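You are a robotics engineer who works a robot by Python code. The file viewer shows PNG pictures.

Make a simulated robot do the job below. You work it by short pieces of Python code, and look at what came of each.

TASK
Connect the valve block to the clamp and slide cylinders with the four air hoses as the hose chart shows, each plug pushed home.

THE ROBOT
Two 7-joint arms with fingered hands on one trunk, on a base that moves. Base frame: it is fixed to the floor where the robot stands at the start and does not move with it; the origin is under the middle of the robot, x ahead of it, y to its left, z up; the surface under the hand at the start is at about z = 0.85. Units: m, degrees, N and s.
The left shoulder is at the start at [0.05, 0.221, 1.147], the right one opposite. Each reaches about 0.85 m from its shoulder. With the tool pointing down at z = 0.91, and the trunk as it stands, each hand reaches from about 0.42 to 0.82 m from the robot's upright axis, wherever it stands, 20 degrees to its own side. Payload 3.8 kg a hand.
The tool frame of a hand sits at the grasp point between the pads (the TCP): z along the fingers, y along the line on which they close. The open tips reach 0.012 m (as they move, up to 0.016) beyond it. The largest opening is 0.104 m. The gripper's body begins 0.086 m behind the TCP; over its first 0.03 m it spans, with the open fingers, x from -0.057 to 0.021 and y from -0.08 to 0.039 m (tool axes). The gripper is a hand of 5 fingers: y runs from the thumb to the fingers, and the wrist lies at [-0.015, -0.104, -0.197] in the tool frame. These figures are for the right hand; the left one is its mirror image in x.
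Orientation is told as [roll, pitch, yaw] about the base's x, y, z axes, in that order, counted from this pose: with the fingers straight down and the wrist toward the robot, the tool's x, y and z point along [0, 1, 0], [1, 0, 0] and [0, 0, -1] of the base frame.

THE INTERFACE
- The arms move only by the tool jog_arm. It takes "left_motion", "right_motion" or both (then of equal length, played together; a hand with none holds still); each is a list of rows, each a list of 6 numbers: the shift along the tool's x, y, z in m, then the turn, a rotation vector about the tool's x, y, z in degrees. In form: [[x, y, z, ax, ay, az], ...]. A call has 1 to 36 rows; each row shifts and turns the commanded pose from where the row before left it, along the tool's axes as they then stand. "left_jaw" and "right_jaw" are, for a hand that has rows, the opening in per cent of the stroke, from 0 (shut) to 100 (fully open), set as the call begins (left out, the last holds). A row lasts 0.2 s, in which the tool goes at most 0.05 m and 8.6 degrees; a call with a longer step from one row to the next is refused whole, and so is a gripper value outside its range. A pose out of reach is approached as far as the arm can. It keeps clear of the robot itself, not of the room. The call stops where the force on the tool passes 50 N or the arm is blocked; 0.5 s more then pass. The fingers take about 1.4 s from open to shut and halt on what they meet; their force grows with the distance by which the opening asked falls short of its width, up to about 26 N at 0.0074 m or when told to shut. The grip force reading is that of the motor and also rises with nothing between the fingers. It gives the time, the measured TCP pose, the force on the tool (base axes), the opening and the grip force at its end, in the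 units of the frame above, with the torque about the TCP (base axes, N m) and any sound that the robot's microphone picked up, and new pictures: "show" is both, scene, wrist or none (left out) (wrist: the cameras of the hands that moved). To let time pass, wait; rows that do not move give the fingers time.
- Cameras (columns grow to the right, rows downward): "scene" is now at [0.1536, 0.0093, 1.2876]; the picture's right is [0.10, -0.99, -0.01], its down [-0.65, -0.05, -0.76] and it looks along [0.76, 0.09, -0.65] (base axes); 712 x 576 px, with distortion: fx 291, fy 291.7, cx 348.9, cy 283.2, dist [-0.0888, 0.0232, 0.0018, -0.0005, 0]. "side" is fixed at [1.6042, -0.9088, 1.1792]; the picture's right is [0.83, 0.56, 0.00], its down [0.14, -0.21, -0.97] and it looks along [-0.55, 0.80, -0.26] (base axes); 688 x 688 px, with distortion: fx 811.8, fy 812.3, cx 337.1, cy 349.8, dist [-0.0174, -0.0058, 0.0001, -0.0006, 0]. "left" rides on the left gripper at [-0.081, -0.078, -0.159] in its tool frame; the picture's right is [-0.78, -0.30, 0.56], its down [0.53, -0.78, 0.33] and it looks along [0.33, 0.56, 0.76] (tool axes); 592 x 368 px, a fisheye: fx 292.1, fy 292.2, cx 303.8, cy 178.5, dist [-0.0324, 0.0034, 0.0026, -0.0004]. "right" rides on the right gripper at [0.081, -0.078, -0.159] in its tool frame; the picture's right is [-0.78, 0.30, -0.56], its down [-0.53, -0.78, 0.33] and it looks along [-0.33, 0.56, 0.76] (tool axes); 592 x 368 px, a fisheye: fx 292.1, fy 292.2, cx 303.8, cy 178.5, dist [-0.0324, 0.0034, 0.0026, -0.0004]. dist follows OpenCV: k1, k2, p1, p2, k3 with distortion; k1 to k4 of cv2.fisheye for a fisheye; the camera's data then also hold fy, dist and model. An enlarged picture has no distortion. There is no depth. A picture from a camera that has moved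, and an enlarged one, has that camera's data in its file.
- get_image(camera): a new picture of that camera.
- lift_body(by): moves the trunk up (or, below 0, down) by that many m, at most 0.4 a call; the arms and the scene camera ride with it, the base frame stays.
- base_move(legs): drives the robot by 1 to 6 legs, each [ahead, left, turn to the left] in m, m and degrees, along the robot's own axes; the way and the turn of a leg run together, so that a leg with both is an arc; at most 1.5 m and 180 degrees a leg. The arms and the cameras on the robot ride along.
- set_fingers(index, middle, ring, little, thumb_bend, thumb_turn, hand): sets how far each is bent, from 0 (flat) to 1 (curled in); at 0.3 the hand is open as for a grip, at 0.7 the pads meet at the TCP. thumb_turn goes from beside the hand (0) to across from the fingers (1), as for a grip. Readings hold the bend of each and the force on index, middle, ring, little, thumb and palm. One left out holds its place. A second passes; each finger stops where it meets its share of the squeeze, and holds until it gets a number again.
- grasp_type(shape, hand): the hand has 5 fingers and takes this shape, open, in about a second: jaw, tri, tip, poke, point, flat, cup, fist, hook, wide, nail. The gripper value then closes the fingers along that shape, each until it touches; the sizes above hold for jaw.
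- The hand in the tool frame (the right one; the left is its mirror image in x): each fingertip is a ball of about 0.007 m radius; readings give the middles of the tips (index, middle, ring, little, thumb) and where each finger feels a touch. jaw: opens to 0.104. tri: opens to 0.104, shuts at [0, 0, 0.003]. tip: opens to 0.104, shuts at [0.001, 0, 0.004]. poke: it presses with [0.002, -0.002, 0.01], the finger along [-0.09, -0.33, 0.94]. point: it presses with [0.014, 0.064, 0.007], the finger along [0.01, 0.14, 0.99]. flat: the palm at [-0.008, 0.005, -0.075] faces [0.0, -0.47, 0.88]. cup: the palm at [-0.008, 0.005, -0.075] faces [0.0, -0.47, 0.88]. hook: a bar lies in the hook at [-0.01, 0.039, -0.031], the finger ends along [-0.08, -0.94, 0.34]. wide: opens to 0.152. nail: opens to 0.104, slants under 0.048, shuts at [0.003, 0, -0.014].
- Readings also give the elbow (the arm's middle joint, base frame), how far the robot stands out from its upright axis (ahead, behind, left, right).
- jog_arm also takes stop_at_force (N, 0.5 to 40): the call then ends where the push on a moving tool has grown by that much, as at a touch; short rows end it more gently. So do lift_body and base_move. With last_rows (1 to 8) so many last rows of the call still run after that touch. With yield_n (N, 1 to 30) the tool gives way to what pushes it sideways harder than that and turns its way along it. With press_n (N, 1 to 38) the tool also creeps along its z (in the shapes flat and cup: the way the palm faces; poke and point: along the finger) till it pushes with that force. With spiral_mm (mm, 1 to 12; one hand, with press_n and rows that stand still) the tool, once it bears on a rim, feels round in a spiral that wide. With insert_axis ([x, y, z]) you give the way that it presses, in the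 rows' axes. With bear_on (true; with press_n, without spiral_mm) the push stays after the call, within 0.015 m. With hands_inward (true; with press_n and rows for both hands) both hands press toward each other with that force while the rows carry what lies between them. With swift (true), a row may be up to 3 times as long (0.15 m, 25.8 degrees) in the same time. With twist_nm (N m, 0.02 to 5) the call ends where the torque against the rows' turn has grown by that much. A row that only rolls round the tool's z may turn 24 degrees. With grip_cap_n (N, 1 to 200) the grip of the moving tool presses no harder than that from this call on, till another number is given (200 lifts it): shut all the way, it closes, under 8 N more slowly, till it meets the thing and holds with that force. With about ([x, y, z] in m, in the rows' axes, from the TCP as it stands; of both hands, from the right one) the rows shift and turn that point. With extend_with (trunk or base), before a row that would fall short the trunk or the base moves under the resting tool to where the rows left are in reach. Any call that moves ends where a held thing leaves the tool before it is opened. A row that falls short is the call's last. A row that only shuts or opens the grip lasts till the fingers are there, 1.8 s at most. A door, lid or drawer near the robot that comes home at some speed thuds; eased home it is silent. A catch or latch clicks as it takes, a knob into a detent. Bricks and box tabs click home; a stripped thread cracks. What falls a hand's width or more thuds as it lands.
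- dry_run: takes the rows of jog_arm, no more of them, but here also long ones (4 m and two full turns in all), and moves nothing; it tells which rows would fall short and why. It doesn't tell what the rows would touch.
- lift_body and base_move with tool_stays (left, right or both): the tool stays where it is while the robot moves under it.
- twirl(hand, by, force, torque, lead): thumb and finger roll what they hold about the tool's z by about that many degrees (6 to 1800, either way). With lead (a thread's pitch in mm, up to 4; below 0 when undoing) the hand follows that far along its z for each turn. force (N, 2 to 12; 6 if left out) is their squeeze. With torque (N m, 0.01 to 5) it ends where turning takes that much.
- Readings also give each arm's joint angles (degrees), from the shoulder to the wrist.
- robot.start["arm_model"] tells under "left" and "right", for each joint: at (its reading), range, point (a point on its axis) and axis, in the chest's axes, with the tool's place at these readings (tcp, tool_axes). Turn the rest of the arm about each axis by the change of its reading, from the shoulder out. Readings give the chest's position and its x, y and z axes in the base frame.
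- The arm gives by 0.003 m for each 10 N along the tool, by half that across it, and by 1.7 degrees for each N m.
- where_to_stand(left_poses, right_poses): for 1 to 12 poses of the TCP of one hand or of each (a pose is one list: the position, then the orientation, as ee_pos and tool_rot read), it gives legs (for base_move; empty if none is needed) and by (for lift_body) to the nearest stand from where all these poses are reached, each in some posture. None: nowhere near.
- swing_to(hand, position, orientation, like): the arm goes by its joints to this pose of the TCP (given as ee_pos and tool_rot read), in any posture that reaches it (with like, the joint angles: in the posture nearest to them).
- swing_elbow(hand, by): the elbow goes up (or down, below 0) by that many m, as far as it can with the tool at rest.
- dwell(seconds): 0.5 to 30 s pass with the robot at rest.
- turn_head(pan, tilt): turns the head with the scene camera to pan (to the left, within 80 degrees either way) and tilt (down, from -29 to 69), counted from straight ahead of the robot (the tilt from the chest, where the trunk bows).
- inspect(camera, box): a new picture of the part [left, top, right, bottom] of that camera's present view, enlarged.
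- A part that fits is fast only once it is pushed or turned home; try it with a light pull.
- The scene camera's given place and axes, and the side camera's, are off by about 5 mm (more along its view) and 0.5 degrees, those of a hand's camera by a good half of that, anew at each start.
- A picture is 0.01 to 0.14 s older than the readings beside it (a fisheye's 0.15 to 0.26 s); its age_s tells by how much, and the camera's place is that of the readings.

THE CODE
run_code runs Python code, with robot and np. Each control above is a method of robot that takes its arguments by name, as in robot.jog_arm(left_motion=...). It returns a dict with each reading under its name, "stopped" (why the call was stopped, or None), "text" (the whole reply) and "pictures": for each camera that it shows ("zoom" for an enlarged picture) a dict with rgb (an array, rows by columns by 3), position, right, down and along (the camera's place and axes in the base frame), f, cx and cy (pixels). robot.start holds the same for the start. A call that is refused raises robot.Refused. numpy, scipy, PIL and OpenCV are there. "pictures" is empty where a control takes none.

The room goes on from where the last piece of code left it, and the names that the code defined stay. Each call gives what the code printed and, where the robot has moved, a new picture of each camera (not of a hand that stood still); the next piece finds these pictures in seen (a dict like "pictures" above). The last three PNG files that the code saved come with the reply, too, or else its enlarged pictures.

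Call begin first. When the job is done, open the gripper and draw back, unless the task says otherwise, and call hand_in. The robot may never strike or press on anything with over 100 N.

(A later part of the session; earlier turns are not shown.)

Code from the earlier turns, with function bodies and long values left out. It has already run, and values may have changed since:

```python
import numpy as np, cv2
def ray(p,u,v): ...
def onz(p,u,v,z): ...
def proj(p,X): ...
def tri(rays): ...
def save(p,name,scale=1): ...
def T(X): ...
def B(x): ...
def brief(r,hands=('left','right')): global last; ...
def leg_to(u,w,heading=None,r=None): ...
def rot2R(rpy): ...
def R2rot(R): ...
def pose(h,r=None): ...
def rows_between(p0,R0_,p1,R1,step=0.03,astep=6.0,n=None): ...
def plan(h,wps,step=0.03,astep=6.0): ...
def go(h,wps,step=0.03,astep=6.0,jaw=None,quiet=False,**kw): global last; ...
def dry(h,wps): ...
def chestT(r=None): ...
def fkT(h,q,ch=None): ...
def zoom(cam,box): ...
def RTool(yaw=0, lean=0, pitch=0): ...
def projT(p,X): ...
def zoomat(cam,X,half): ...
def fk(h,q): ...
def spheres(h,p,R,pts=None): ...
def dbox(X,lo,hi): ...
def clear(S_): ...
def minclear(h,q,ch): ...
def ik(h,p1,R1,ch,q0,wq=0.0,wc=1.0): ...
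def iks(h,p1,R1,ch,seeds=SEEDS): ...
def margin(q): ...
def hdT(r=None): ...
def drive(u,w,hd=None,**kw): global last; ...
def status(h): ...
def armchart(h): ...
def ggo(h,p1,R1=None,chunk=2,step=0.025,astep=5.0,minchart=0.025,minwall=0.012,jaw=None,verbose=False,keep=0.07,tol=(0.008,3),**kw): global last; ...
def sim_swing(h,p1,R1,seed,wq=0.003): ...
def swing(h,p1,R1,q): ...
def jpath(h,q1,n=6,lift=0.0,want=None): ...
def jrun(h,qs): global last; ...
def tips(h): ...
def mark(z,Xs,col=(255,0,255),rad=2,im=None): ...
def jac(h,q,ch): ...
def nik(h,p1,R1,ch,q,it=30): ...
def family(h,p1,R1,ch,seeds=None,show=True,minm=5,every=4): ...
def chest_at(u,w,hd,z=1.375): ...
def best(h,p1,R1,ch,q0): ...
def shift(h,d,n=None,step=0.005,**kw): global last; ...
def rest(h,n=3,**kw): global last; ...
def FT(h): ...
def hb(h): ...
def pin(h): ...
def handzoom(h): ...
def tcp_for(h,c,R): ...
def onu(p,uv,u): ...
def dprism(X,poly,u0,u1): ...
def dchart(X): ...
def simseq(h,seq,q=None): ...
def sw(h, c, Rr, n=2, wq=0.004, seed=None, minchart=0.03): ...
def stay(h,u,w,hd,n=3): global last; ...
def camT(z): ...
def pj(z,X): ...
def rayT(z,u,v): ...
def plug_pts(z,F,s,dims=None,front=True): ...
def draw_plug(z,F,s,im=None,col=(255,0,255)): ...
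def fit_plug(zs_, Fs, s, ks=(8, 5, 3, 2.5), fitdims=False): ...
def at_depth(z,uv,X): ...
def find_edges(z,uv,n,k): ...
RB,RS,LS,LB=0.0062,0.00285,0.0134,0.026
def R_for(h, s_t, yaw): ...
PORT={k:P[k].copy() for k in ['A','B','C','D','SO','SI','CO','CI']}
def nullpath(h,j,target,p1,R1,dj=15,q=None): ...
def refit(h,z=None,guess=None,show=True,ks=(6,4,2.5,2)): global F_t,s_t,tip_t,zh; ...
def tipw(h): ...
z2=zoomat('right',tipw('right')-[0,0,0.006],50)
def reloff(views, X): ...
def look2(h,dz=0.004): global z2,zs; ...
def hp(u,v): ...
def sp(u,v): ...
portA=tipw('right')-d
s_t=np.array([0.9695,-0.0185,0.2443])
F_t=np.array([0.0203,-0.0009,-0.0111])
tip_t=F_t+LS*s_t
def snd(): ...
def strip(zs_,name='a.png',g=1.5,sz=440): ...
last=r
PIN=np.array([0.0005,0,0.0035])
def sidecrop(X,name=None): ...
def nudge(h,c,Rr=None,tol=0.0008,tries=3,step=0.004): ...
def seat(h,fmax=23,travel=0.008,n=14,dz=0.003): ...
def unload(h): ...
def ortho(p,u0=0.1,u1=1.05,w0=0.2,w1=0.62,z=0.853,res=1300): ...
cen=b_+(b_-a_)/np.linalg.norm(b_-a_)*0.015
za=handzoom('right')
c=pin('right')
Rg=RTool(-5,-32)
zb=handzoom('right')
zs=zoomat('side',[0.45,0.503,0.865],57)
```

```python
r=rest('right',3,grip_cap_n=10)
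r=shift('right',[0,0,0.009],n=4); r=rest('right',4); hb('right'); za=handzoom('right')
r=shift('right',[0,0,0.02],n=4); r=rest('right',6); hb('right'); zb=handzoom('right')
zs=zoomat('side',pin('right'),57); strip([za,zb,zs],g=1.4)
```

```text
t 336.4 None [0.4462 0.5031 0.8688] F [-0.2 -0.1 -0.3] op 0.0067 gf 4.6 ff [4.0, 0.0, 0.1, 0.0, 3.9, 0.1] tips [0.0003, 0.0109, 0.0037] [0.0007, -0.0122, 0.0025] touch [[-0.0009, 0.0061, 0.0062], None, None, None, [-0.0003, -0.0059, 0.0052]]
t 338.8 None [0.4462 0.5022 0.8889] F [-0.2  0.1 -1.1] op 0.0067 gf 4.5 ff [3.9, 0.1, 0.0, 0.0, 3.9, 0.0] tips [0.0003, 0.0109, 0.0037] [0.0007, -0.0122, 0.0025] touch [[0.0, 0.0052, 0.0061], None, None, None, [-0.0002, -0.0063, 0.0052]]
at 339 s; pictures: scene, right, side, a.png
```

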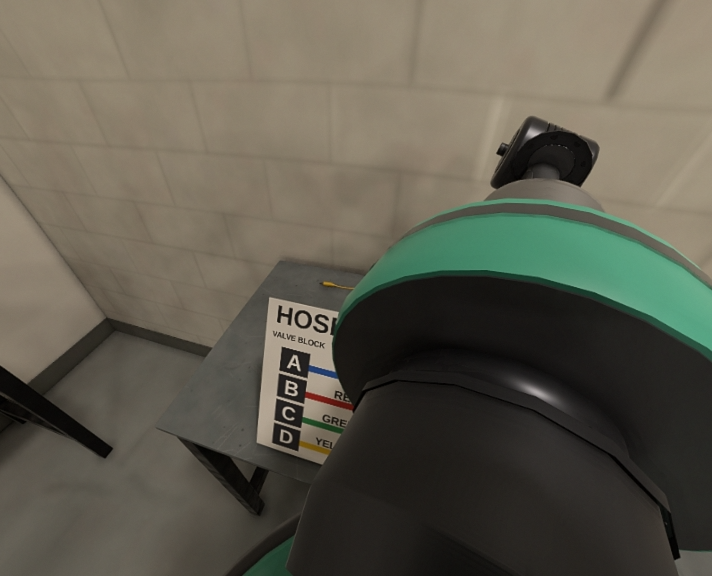

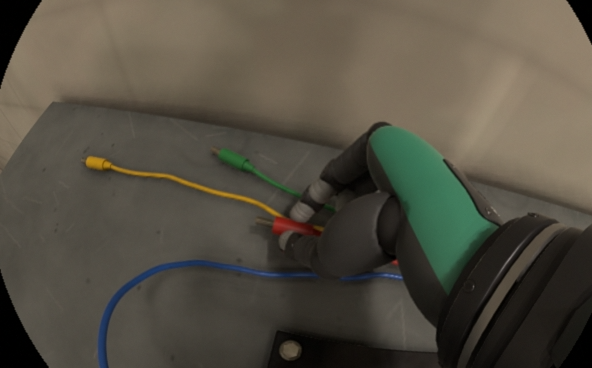

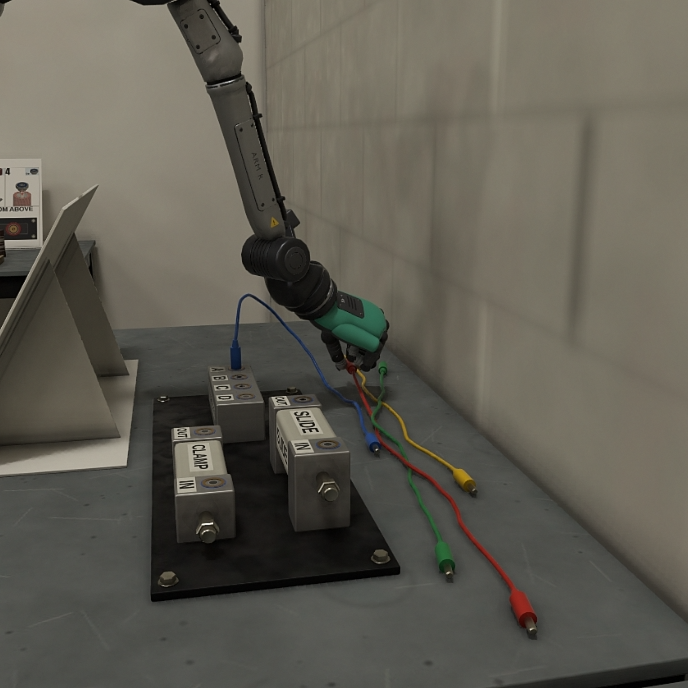

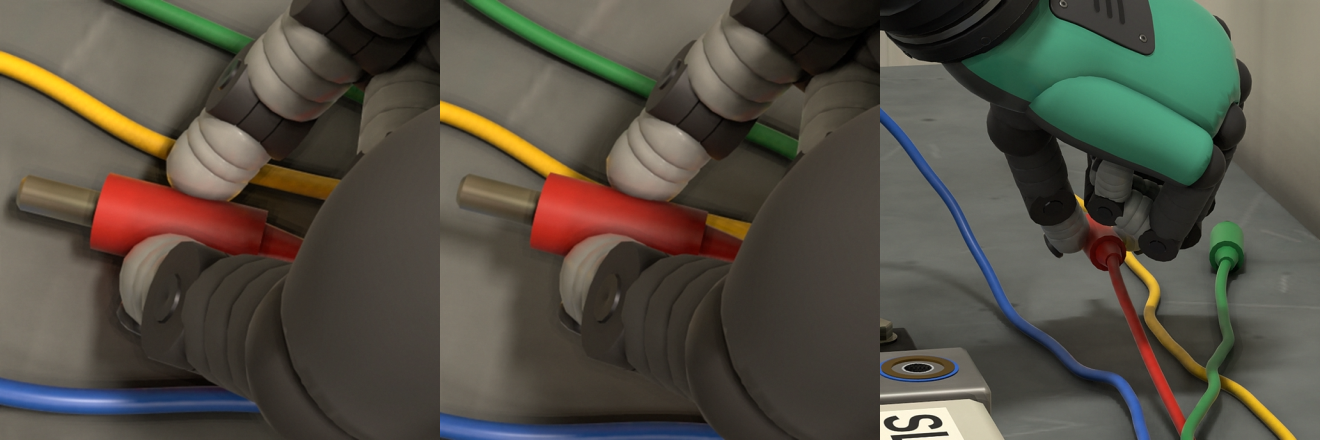

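```python
c=pin('right'); Rg=RTool(-3,-36)
print(nudge('right',np.array([c[0]-0.05,0.503,0.875]),Rg,step=0.008,tries=1)); hb('right')
r=shift('right',[0,0,-0.025],step=0.002,stop_at_force=2.0); hb('right')
r=rest('right',4,right_jaw=20)
r=shift('right',[0,0,-0.008],step=0.001,stop_at_force=3.0); hb('right')
r=shift('right',[0,0,-0.002],n=2); r=rest('right',2); hb('right'); za=handzoom('right')
r=rest('right',8,right_jaw=0,grip_cap_n=7); hb('right')
r=shift('right',[0,0,-0.001],n=1); r=rest('right',4,grip_cap_n=12); hb('right')
zb=handzoom('right'); zs=zoomat('side',pin('right'),57); strip([za,zb,zs],g=1.4)
```

```text
[-0.0024  0.0017  0.0023]
t 341.1 None [0.394  0.5045 0.8798] F [ 0.3 -0.6 -0.6] op 0.0068 gf 4.1 ff [3.9, 0.1, 0.1, 0.1, 4.0, 0.0] tips [0.0003, 0.0109, 0.0037] [0.0007, -0.0122, 0.0025] touch [[-0.0009, 0.0058, 0.0059], None, None, None, [0.0, -0.006, 0.0044]]
t 343.7 stopped in row 10 (right hand): the force on the tool changed by as much as was asked; the commanded pose now lies on the row's line, as far along as the tool got [0.3947 0.5044 0.8621] F [0.3 0.1 1.1] op 0.0082 gf 5.0 ff [4.6, 0.0, 0.0, 0.0, 5.2, 0.0] tips [0.0019, 0.0102, 0.0042] [0.0007, -0.0122, 0.0025] touch [[-0.0011, 0.0062, 0.0042], None, None, None, [-0.0002, -0.0072, 0.0051]]
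t 346.9 stopped in row 4 (right hand): the force on the tool changed by as much as was asked; the commanded pose now lies on the row's line, as far along as the tool got [0.3948 0.5041 0.862 ] F [ 0.1 -0.1  1.7] op 0.0217 gf 0.0 ff [0.1, 0.0, 0.0, 0.0, 1.4, 0.1] tips [0.0002, 0.0178, 0.0039] [-0.0004, -0.0183, 0.0033] touch [None, None, None, None, [-0.0062, -0.0201, 0.0118]]
t 347.8 None [0.3949 0.5039 0.8619] F [ 0.3 -0.8  4.4] op 0.0218 gf 0.1 ff [0.0, 0.1, 0.0, 0.0, 4.7, 0.1] tips [0.0002, 0.0178, 0.0039] [-0.0004, -0.0183, 0.0033] touch [None, None, None, None, [-0.0052, -0.0197, 0.0113]]
t 350.4 None [0.3952 0.5049 0.8616] F [ 0.3 -0.8  3.5] op 0.0079 gf 6.6 ff [6.5, 0.0, 0.0, 0.0, 8.4, 0.1] tips [0.0018, 0.0101, 0.004] [0.0018, -0.0114, 0.0029] touch [[0.0005, 0.0064, 0.0052], None, None, None, [-0.0003, -0.0075, 0.0056]]
t 351.8 None [0.3952 0.5051 0.8615] F [-0.2 -0.3  6.6] op 0.0086 gf 12.0 ff [11.2, 0.2, 0.1, 0.0, 13.9, 0.1] tips [0.001, 0.0091, 0.0031] [0.0018, -0.0114, 0.0029] touch [[0.0, 0.0055, 0.0038], None, None, None, [-0.0004, -0.0082, 0.0062]]
at 352 s; pictures: scene, right, side, a.png
```

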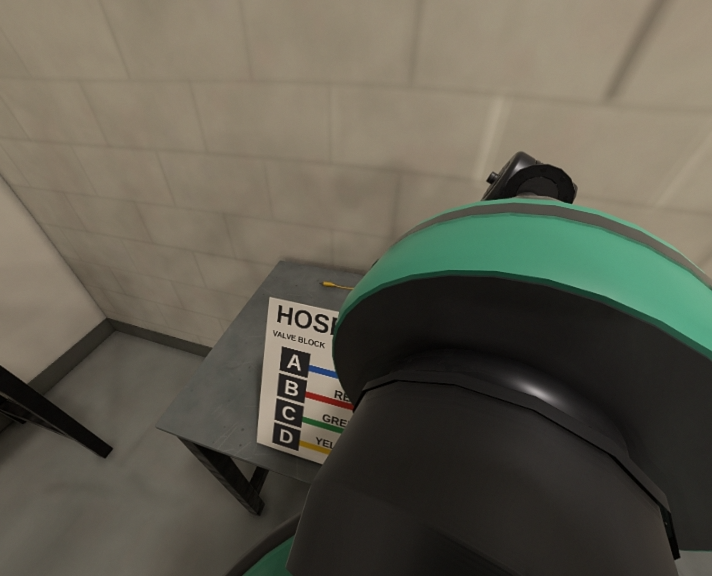

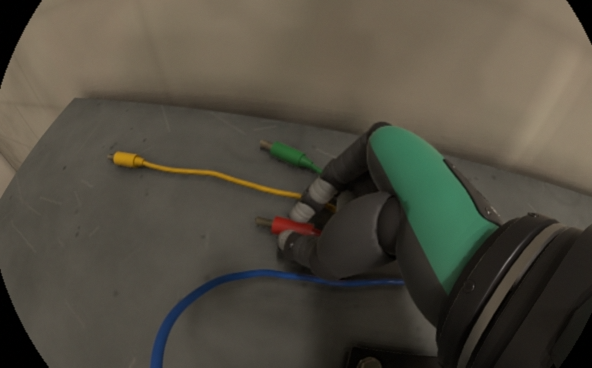

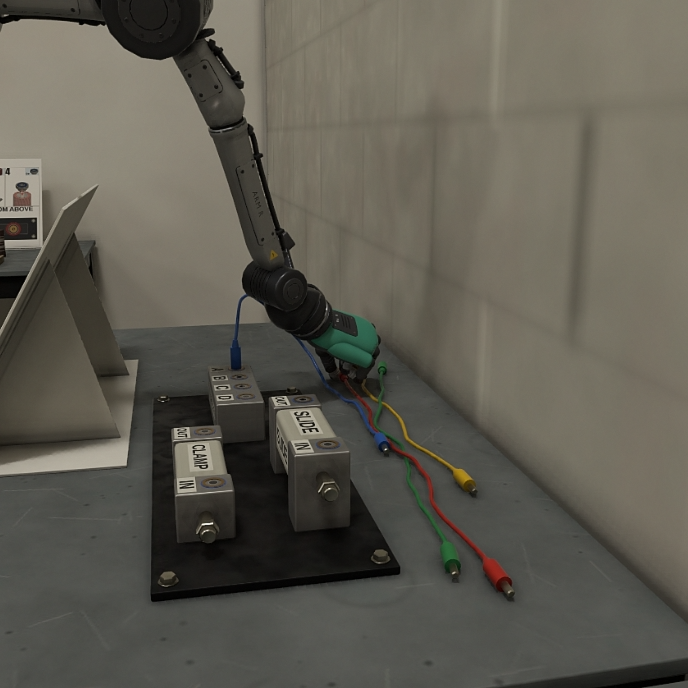

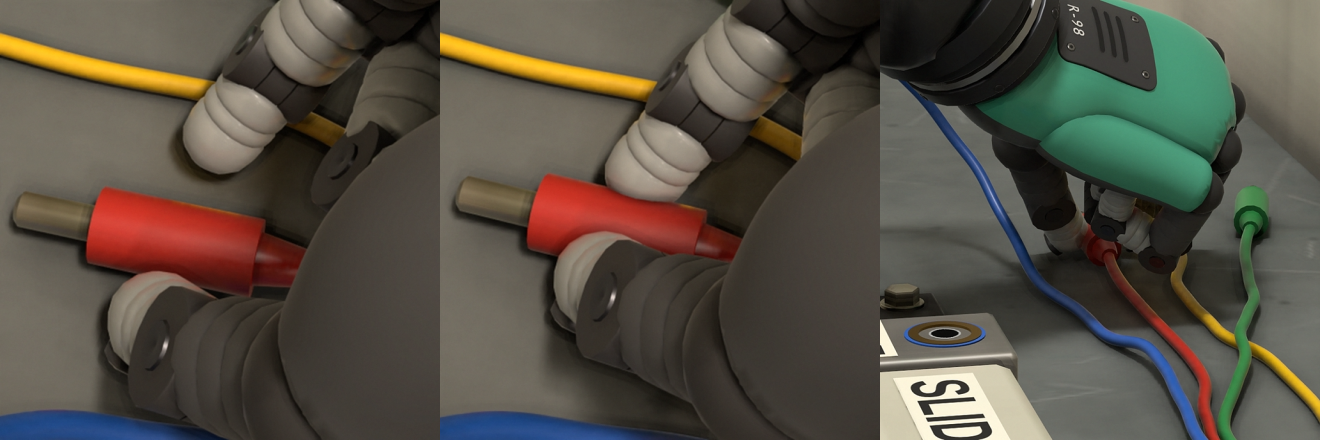

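```python
def offs(h,n=3):
    o=[]
    for i in range(n):
        r=rest(h,1); t=r.get(h+'_touch'); f=np.array(r[h+'_fingertips'])
        if not t or t[0] is None or t[4] is None: return None
        o.append([np.array(t[0])-f[0],np.array(t[4])-f[4]])
    return (np.mean(o,0)*1000).round(1).tolist()
r=rest('right',3,grip_cap_n=11)
r=shift('right',[0,0,0.012],n=4); r=rest('right',3); hb('right'); print(offs('right'))
r=shift('right',[0.02,0,0.04],n=6); r=rest('right',3); hb('right'); print(offs('right'))
zb=handzoom('right'); save(zb,'a.png')
```

```text
t 354.4 None [0.3947 0.5046 0.869 ] F [-0.1  0.   0.8] op 0.0059 gf 4.3 ff [4.2, 0.0, 0.0, 0.0, 4.0, 0.0] tips [0.0005, 0.0093, 0.0042] [0.0009, -0.0122, 0.0032] touch [[-0.0013, 0.0056, 0.0047], None, None, None, [-0.0003, -0.0077, 0.0061]]
[[-0.5, -3.1, 1.1], [-1.5, 5.3, 2.7]]
t 357.7 None [0.4141 0.5028 0.911 ] F [-0.1 -0.1 -0.4] op 0.0052 gf 5.0 ff [4.3, 0.0, 0.0, 0.0, 4.1, 0.0] tips [0.0005, 0.0093, 0.0042] [0.0021, -0.011, 0.0035] touch [[-0.0003, 0.0061, 0.0054], None, None, None, [0.0005, -0.0069, 0.0061]]
[[-0.6, -3.1, 1.8], [-1.7, 5.3, 2.3]]
at 359 s; pictures: scene, right, side, a.png
```

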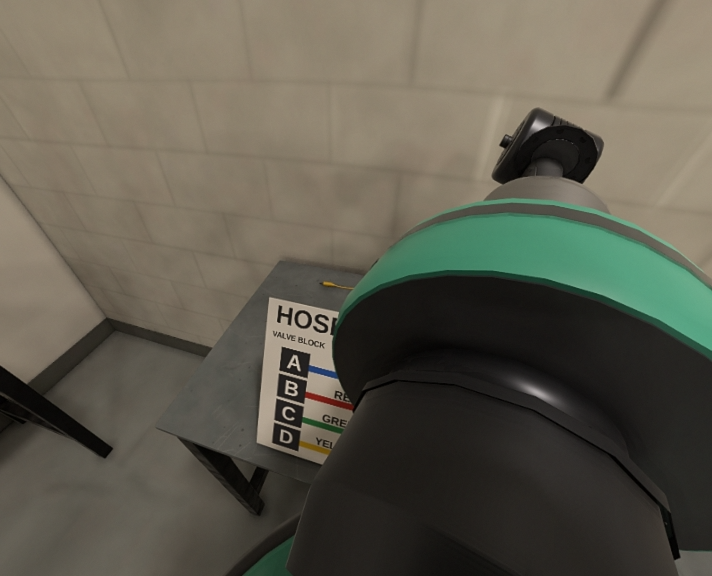

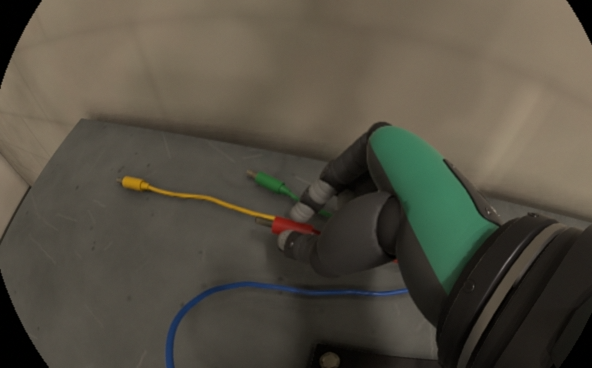

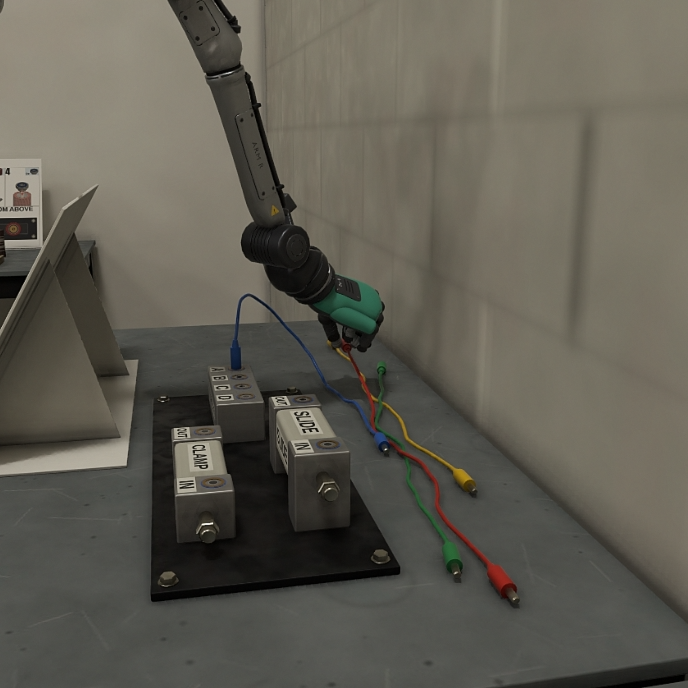

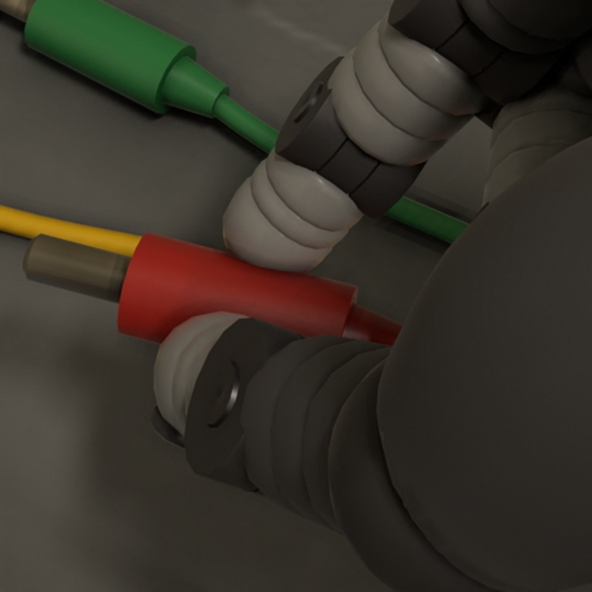

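```python
Rr=RTool(5,-32)
r=ggo('right',tcp_for('right',[0.53,0.48,0.985],Rr),Rr,step=0.015,verbose=True); hb('right')
sw('right',[0.57,0.44,1.0],RTool(65,5),n=3); hb('right')
sw('right',[0.56,0.38,0.99],RTool(127,52),n=4); hb('right')
zb=handzoom('right'); save(zb,'a.png')
```

```text
[0.4393 0.4987 0.9253] [3.4, 108.3, -80.1, 93.8, 125.5, 30.5, 55.8] 0.134 0.065 0.134
    [0.4642 0.495  0.9425] [3.4, 112.1, -84.0, 95.9, 118.5, 32.9, 61.9] 0.139 0.067 0.139
    [0.4873 0.49   0.9565] [3.2, 115.4, -87.4, 97.1, 111.5, 35.0, 68.3] 0.144 0.071 0.144
    [0.5086 0.4868 0.9727] [2.6, 118.1, -90.7, 98.0, 105.8, 38.0, 72.8] 0.148 0.073 0.148
    [0.5327 0.4815 0.9878] [1.7, 120.7, -93.9, 98.5, 100.5, 41.2, 76.9] 0.154 0.078 0.154
t 363.1 stopped None
  right T [0.5327 0.4815 0.9878] rot [31.7, -0.1, 51.6] F [-0.7, 0.7, -0.2] op 0.0052 gf 4.7 q [1.7, 120.7, -93.9, 98.5, 100.5, 41.2, 76.9] elbT [0.6005 0.2476 1.441 ]
  base T [ 0.4826 -0.2268] 120.8 chest [ 0.5045 -0.2327  1.3164] trunk [-0.387, 0.069]
  err 0.0014 m 0.3 deg swings 0 worst {'chart': 0.134, 'wall': 0.065, 'table': 0.078, 'valve': 0.1, 'slide': 0.135, 'clamp': 0.184, 'card': 0.495}
t 363.1 None [0.5327 0.4815 0.9878] F [-1.   0.  -0.2] op 0.0052 gf 4.7 ff [4.0, 0.1, 0.0, 0.0, 3.9, 0.0] tips [0.0005, 0.0093, 0.0042] [0.0021, -0.011, 0.0035] touch [[-0.0003, 0.0057, 0.0058], None, None, None, [0.0002, -0.0057, 0.0056]]
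  t 364.1 None [-1.0, 122.5, -93.8, 97.6, 90.6, 44.7, 64.3] dq 1 0.166 0.082
  t 365.0 None [-3.5, 125.2, -93.1, 98.0, 81.1, 46.5, 50.7] dq 3 0.142 0.09
  t 366.1 None [-10.5, 128.7, -90.3, 100.8, 77.1, 48.4, 33.4] dq 1 0.114 0.11
t 366.1 stopped None
  right T [0.57   0.4393 1.0029] rot [-5.1, 0.0, 111.9] F [-0.1, 0.3, 0.5] op 0.0064 gf 5.2 q [-10.5, 128.7, -90.3, 100.8, 77.1, 48.4, 33.4] elbT [0.5619 0.2313 1.4703]
  base T [ 0.4827 -0.2269] 120.8 chest [ 0.5062 -0.2314  1.3172] trunk [-0.387, 0.069]
t 366.1 None [0.57   0.4393 1.0029] F [-0.3  0.1  0.5] op 0.0064 gf 5.2 ff [4.2, 0.0, 0.1, 0.1, 4.2, 0.1] tips [0.001, 0.0088, 0.0034] [0.001, -0.0125, 0.0034] touch [[0.0001, 0.0049, 0.0046], None, None, None, [0.0003, -0.008, 0.0049]]
  t 367.8 None [-7.7, 127.5, -94.6, 105.3, 82.9, 56.2, 6.2] dq 3 0.073 0.139
  t 368.8 None [-9.5, 124.4, -96.9, 107.2, 85.6, 67.1, -16.9] dq 3 0.06 0.171
  t 369.8 None [-7.0, 120.1, -101.1, 105.4, 81.4, 75.8, -36.2] dq 3 0.087 0.206
  t 370.7 None [-7.4, 115.6, -103.1, 102.3, 77.0, 83.1, -54.6] dq 2 0.105 0.217
t 370.7 stopped None
  right T [0.5606 0.3767 0.9906] rot [-52.1, 0.1, 173.8] F [0.9, -0.7, -0.4] op 0.006 gf 5.3 q [-7.4, 115.6, -103.1, 102.3, 77.0, 83.1, -54.6] elbT [0.5931 0.2596 1.4151]
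  base T [ 0.4826 -0.2268] 120.8 chest [ 0.5059 -0.232   1.3161] trunk [-0.387, 0.069]
t 370.7 None [0.5606 0.3767 0.9906] F [ 1.1  0.1 -0.4] op 0.006 gf 5.3 ff [4.2, 0.0, 0.0, 0.0, 4.3, 0.1] tips [0.001, 0.0088, 0.0034] [0.0024, -0.0118, 0.0029] touch [[0.0003, 0.0052, 0.005], None, None, None, [0.0008, -0.0058, 0.0052]]
at 371 s; pictures: scene, right, side, a.png
```

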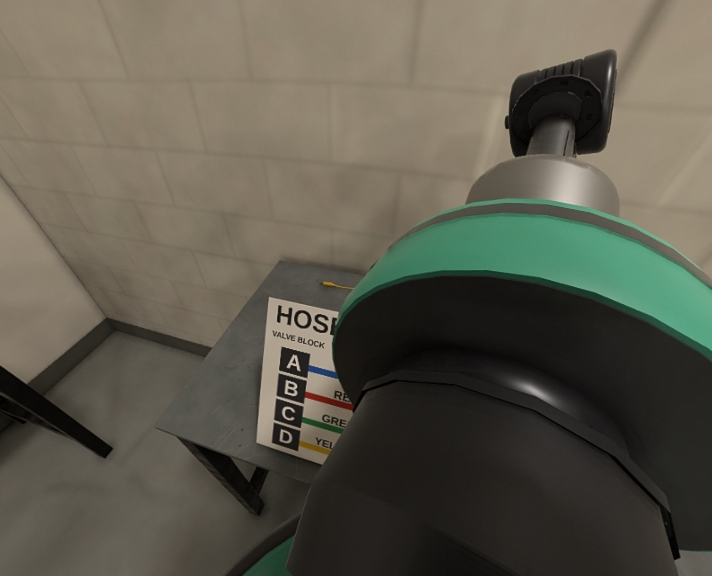

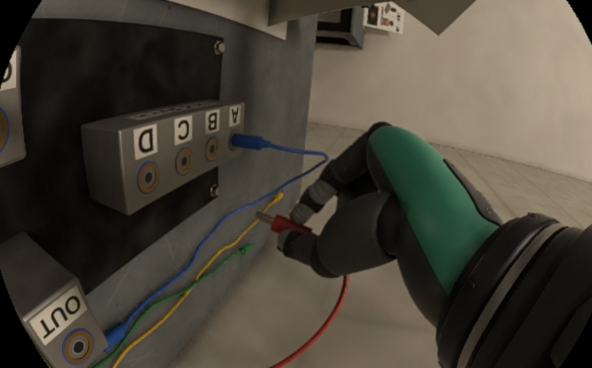

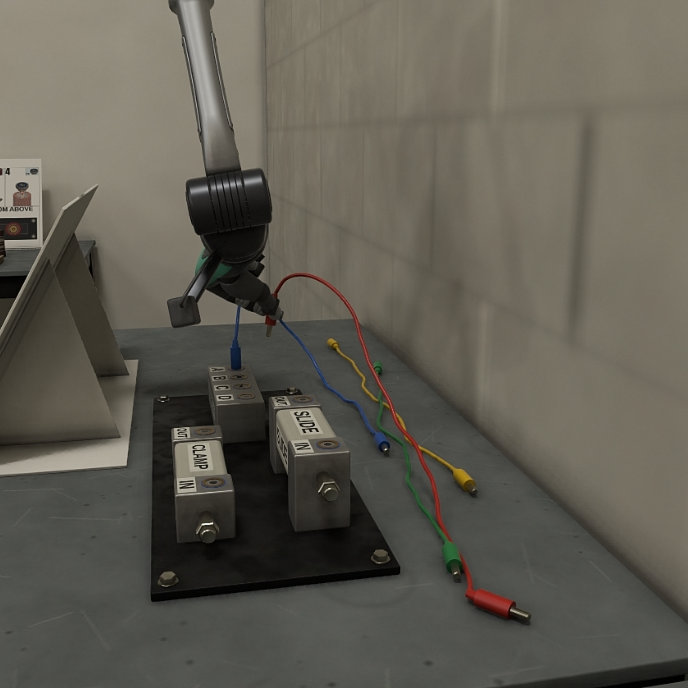

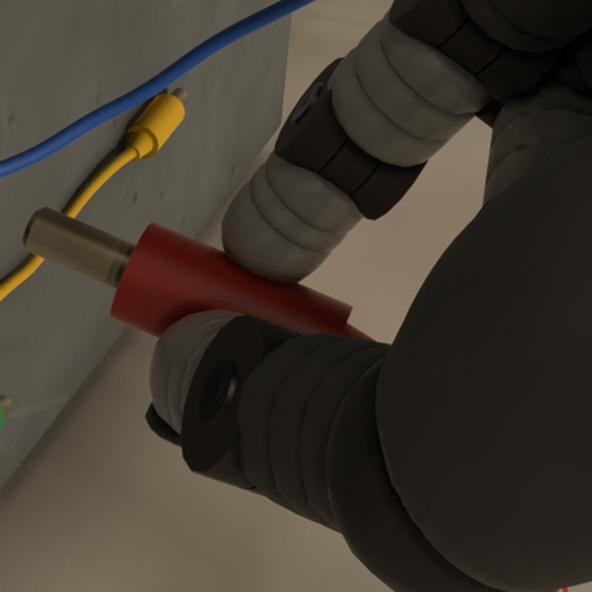

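```python
def initfit(h,z,Fuv,tuv,b=60):
    global s_t,F_t,tip_t
    sg=1 if h=='right' else -1
    p,R=pose(h); s0=np.array([sg*np.sin(np.radians(b)),0,np.cos(np.radians(b))]); fw_t=np.array([-sg*s0[2],0,abs(s0[0])])
    F_t=PIN*[sg,1,1]+fw_t*0.003+s0*0.015; s_t=s0; tip_t=F_t+LS*s_t
    return refit(h,z,guess=(Fuv,tuv),ks=(4,3,2.5,2))
for b in (58,66):
    im=initfit('right',zb,(133,271),(35,227),b)
save(np.clip(im[140:400,0:400]*1.5,0,255).astype(np.uint8),'a.png',2.5)
zs=zoomat('side',pin('right')-[0,0,0.012],57); save(np.clip(zs['rgb'][200:488,200:488]*1.4,0,255).astype(np.uint8),'b.png',2.5)
```

```text
s_t [0.8939 0.0655 0.4434] b 63.6 lat 3.8 F_t [0.0128 0.0021 0.0134] s [ 0.0697 -0.1973 -0.9779] tilt 12.1 res 0.26
s_t [0.8886 0.07   0.4534] b 63.0 lat 4.0 F_t [0.0134 0.0014 0.0118] s [ 0.0593 -0.1911 -0.9798] tilt 11.5 res 0.27
at 374 s; pictures: a.png, b.png
```

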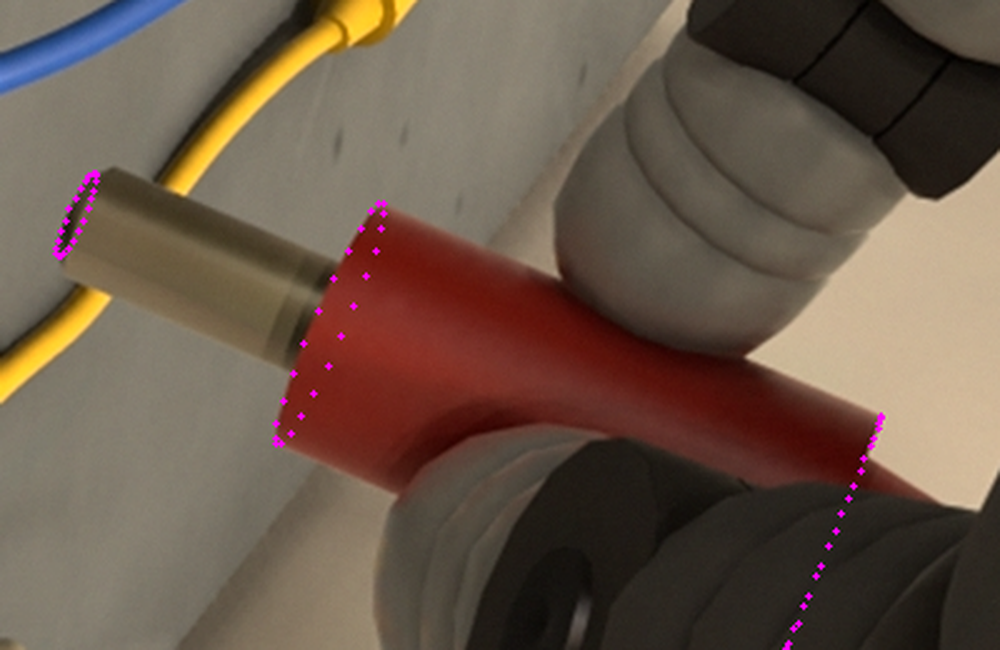

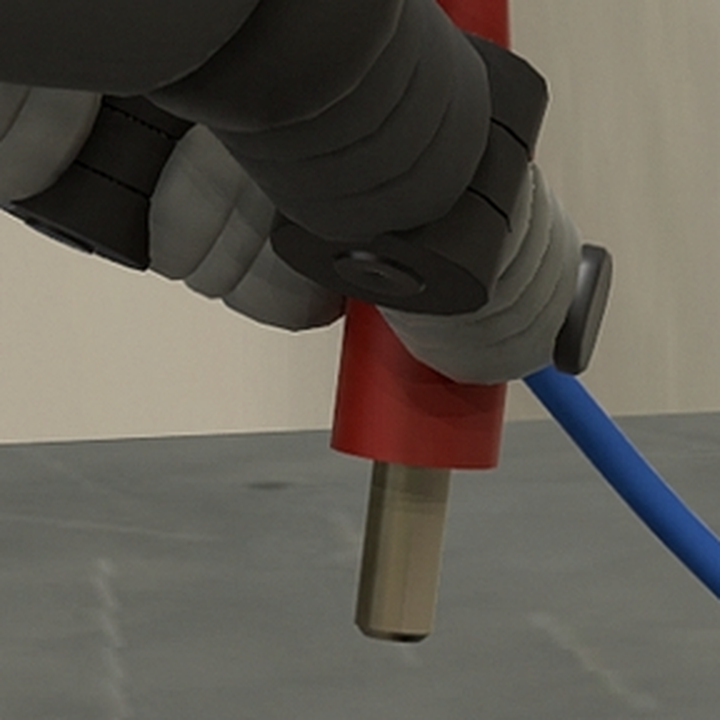

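```python
def tipto(h,X,Rr=None,step=0.004,tries=2,tol=0.0007):
    for i in range(tries):
        p,R=pose(h); R1=R if Rr is None else Rr; tg=np.array(X)-R1@tip_t
        if i>0 and np.linalg.norm(tg-p)<tol: break
        r=go(h,[(tg,R1)],step=step,astep=2,quiet=True); r=rest(h,2)
        if r['stopped']: print(r['stopped']); break
    print('  tip err',((tipw(h)-X)*1000).round(1),last[h+'_joint angles'],status(h))
port=portA+[0.0375,0,0]
Ri=R_for('right',[np.sin(np.radians(58)),s_t[1],np.cos(np.radians(58))],127)
r=ggo('right',port+[0.004,0,0.03]-Ri@tip_t,Ri,step=0.012,astep=3,keep=0.04)
tipto('right',port+[0,0,0.009],Ri,step=0.006); hb('right')
im=refit('right',ks=(4,3,2.5,2)); save(np.clip(im[140:400,0:400]*1.5,0,255).astype(np.uint8),'a.png',2)
look2('right')
```

```text
t 376.3 stopped None
  right T [0.5389 0.3415 0.9648] rot [-58.1, 3.7, 173.4] F [0.8, -0.2, -0.2] op 0.006 gf 4.8 q [-4.8, 111.8, -103.6, 109.8, 82.5, 81.0, -71.8] elbT [0.5988 0.2628 1.3974]
  base T [ 0.4827 -0.2269] 120.8 chest [ 0.5055 -0.2324  1.3161] trunk [-0.387, 0.069]
  err 0.0011 m 0.4 deg swings 0 worst {'chart': 0.054, 'wall': 0.232, 'table': 0.112, 'valve': 0.064, 'slide': 0.101, 'clamp': 0.071, 'card': 0.429}
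  tip err [-1.2 -0.3 -0.5] [-4.2, 108.7, -102.7, 107.7, 83.2, 79.2, -73.0] {'chart': 0.05, 'wall': 0.256, 'table': 0.091, 'valve': 0.044, 'slide': 0.097, 'clamp': 0.052, 'card': 0.447}
t 379.5 None [0.5339 0.3403 0.9438] F [-0.8 -0.3 -0.2] op 0.0084 gf 5.1 ff [4.0, 0.0, 0.1, 0.0, 3.8, 0.0] tips [0.0017, 0.0092, 0.0047] [0.002, -0.0107, 0.003] touch [[0.0011, 0.0047, 0.005], None, None, None, [0.0013, -0.006, 0.0057]]
s_t [0.8854 0.0506 0.462 ] b 62.4 lat 2.9 F_t [0.0134 0.0013 0.0119] s [ 0.0644 -0.0504 -0.9967] tilt 4.7 res 0.52
at 379 s; pictures: scene, right, side, a.png, b.png, c.png
```

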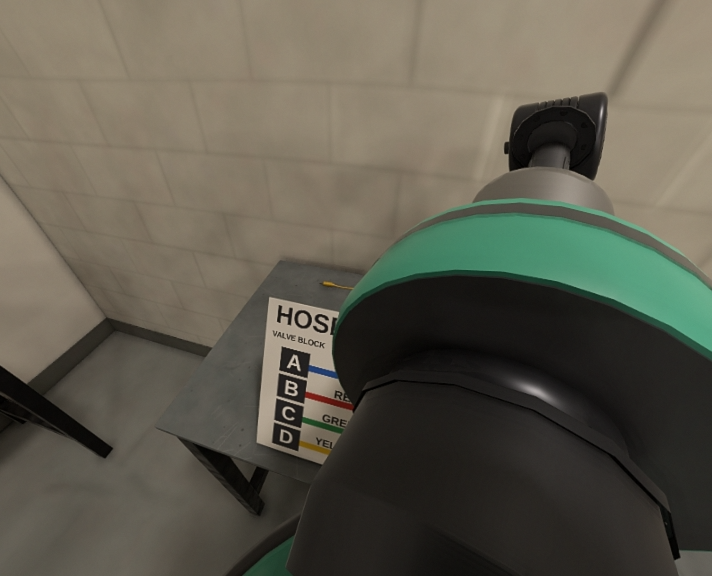

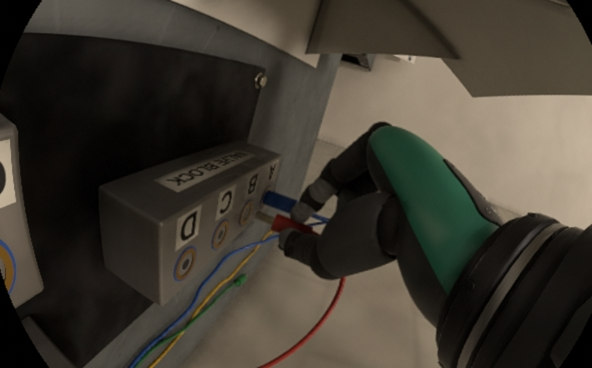

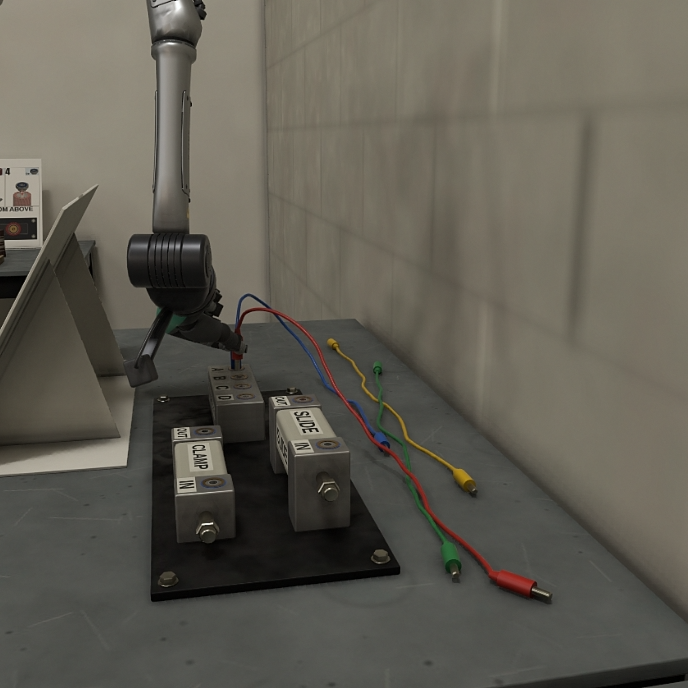

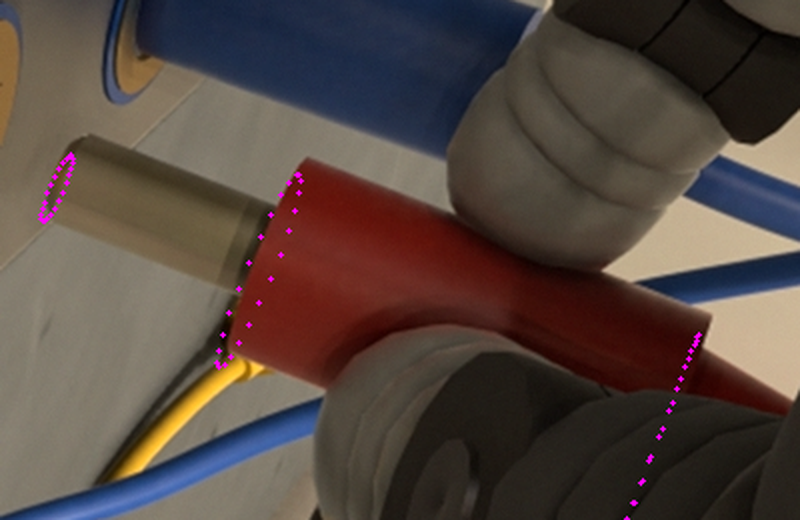

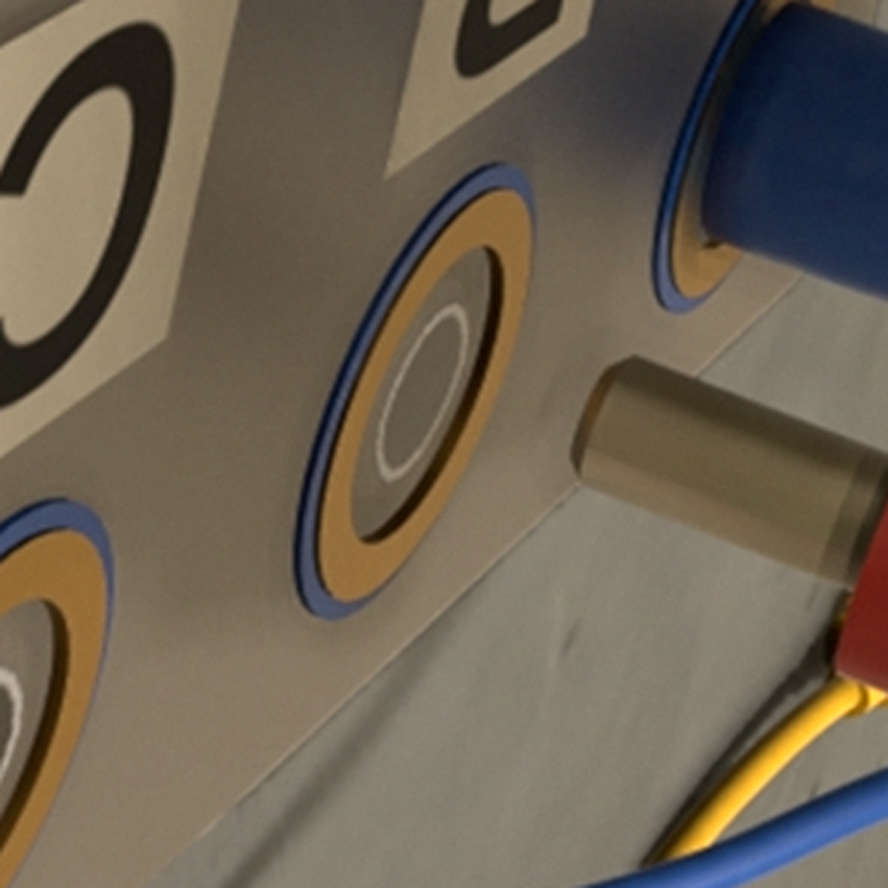

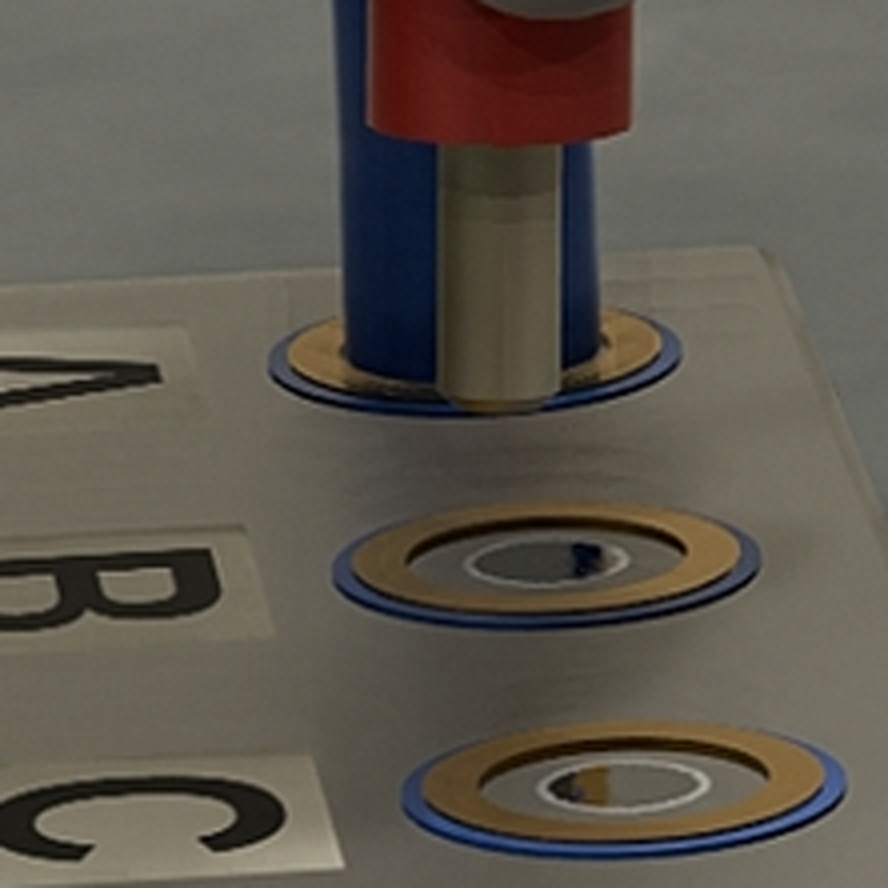

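```python
d,e=reloff([(z2,hp(600,418),hp(422,392)),(zs,sp(500,403),sp(547,563))],PORT['B']); print(d,e)
port=tipw('right')-d; print(port)
tipto('right',port+[0,0,0.003],step=0.002)
look2('right')
```

```text
[ 0.0001 -0.0021  0.0082] 0.00018785105778753038
[0.5328 0.3439 0.9045]
  tip err [ 1.6 -2.1  1.6] [-4.1, 107.7, -102.6, 106.6, 83.4, 79.0, -72.9] {'chart': 0.051, 'wall': 0.256, 'table': 0.087, 'valve': 0.041, 'slide': 0.094, 'clamp': 0.049, 'card': 0.446}
at 382 s; pictures: scene, right, side, b.png, c.png
```

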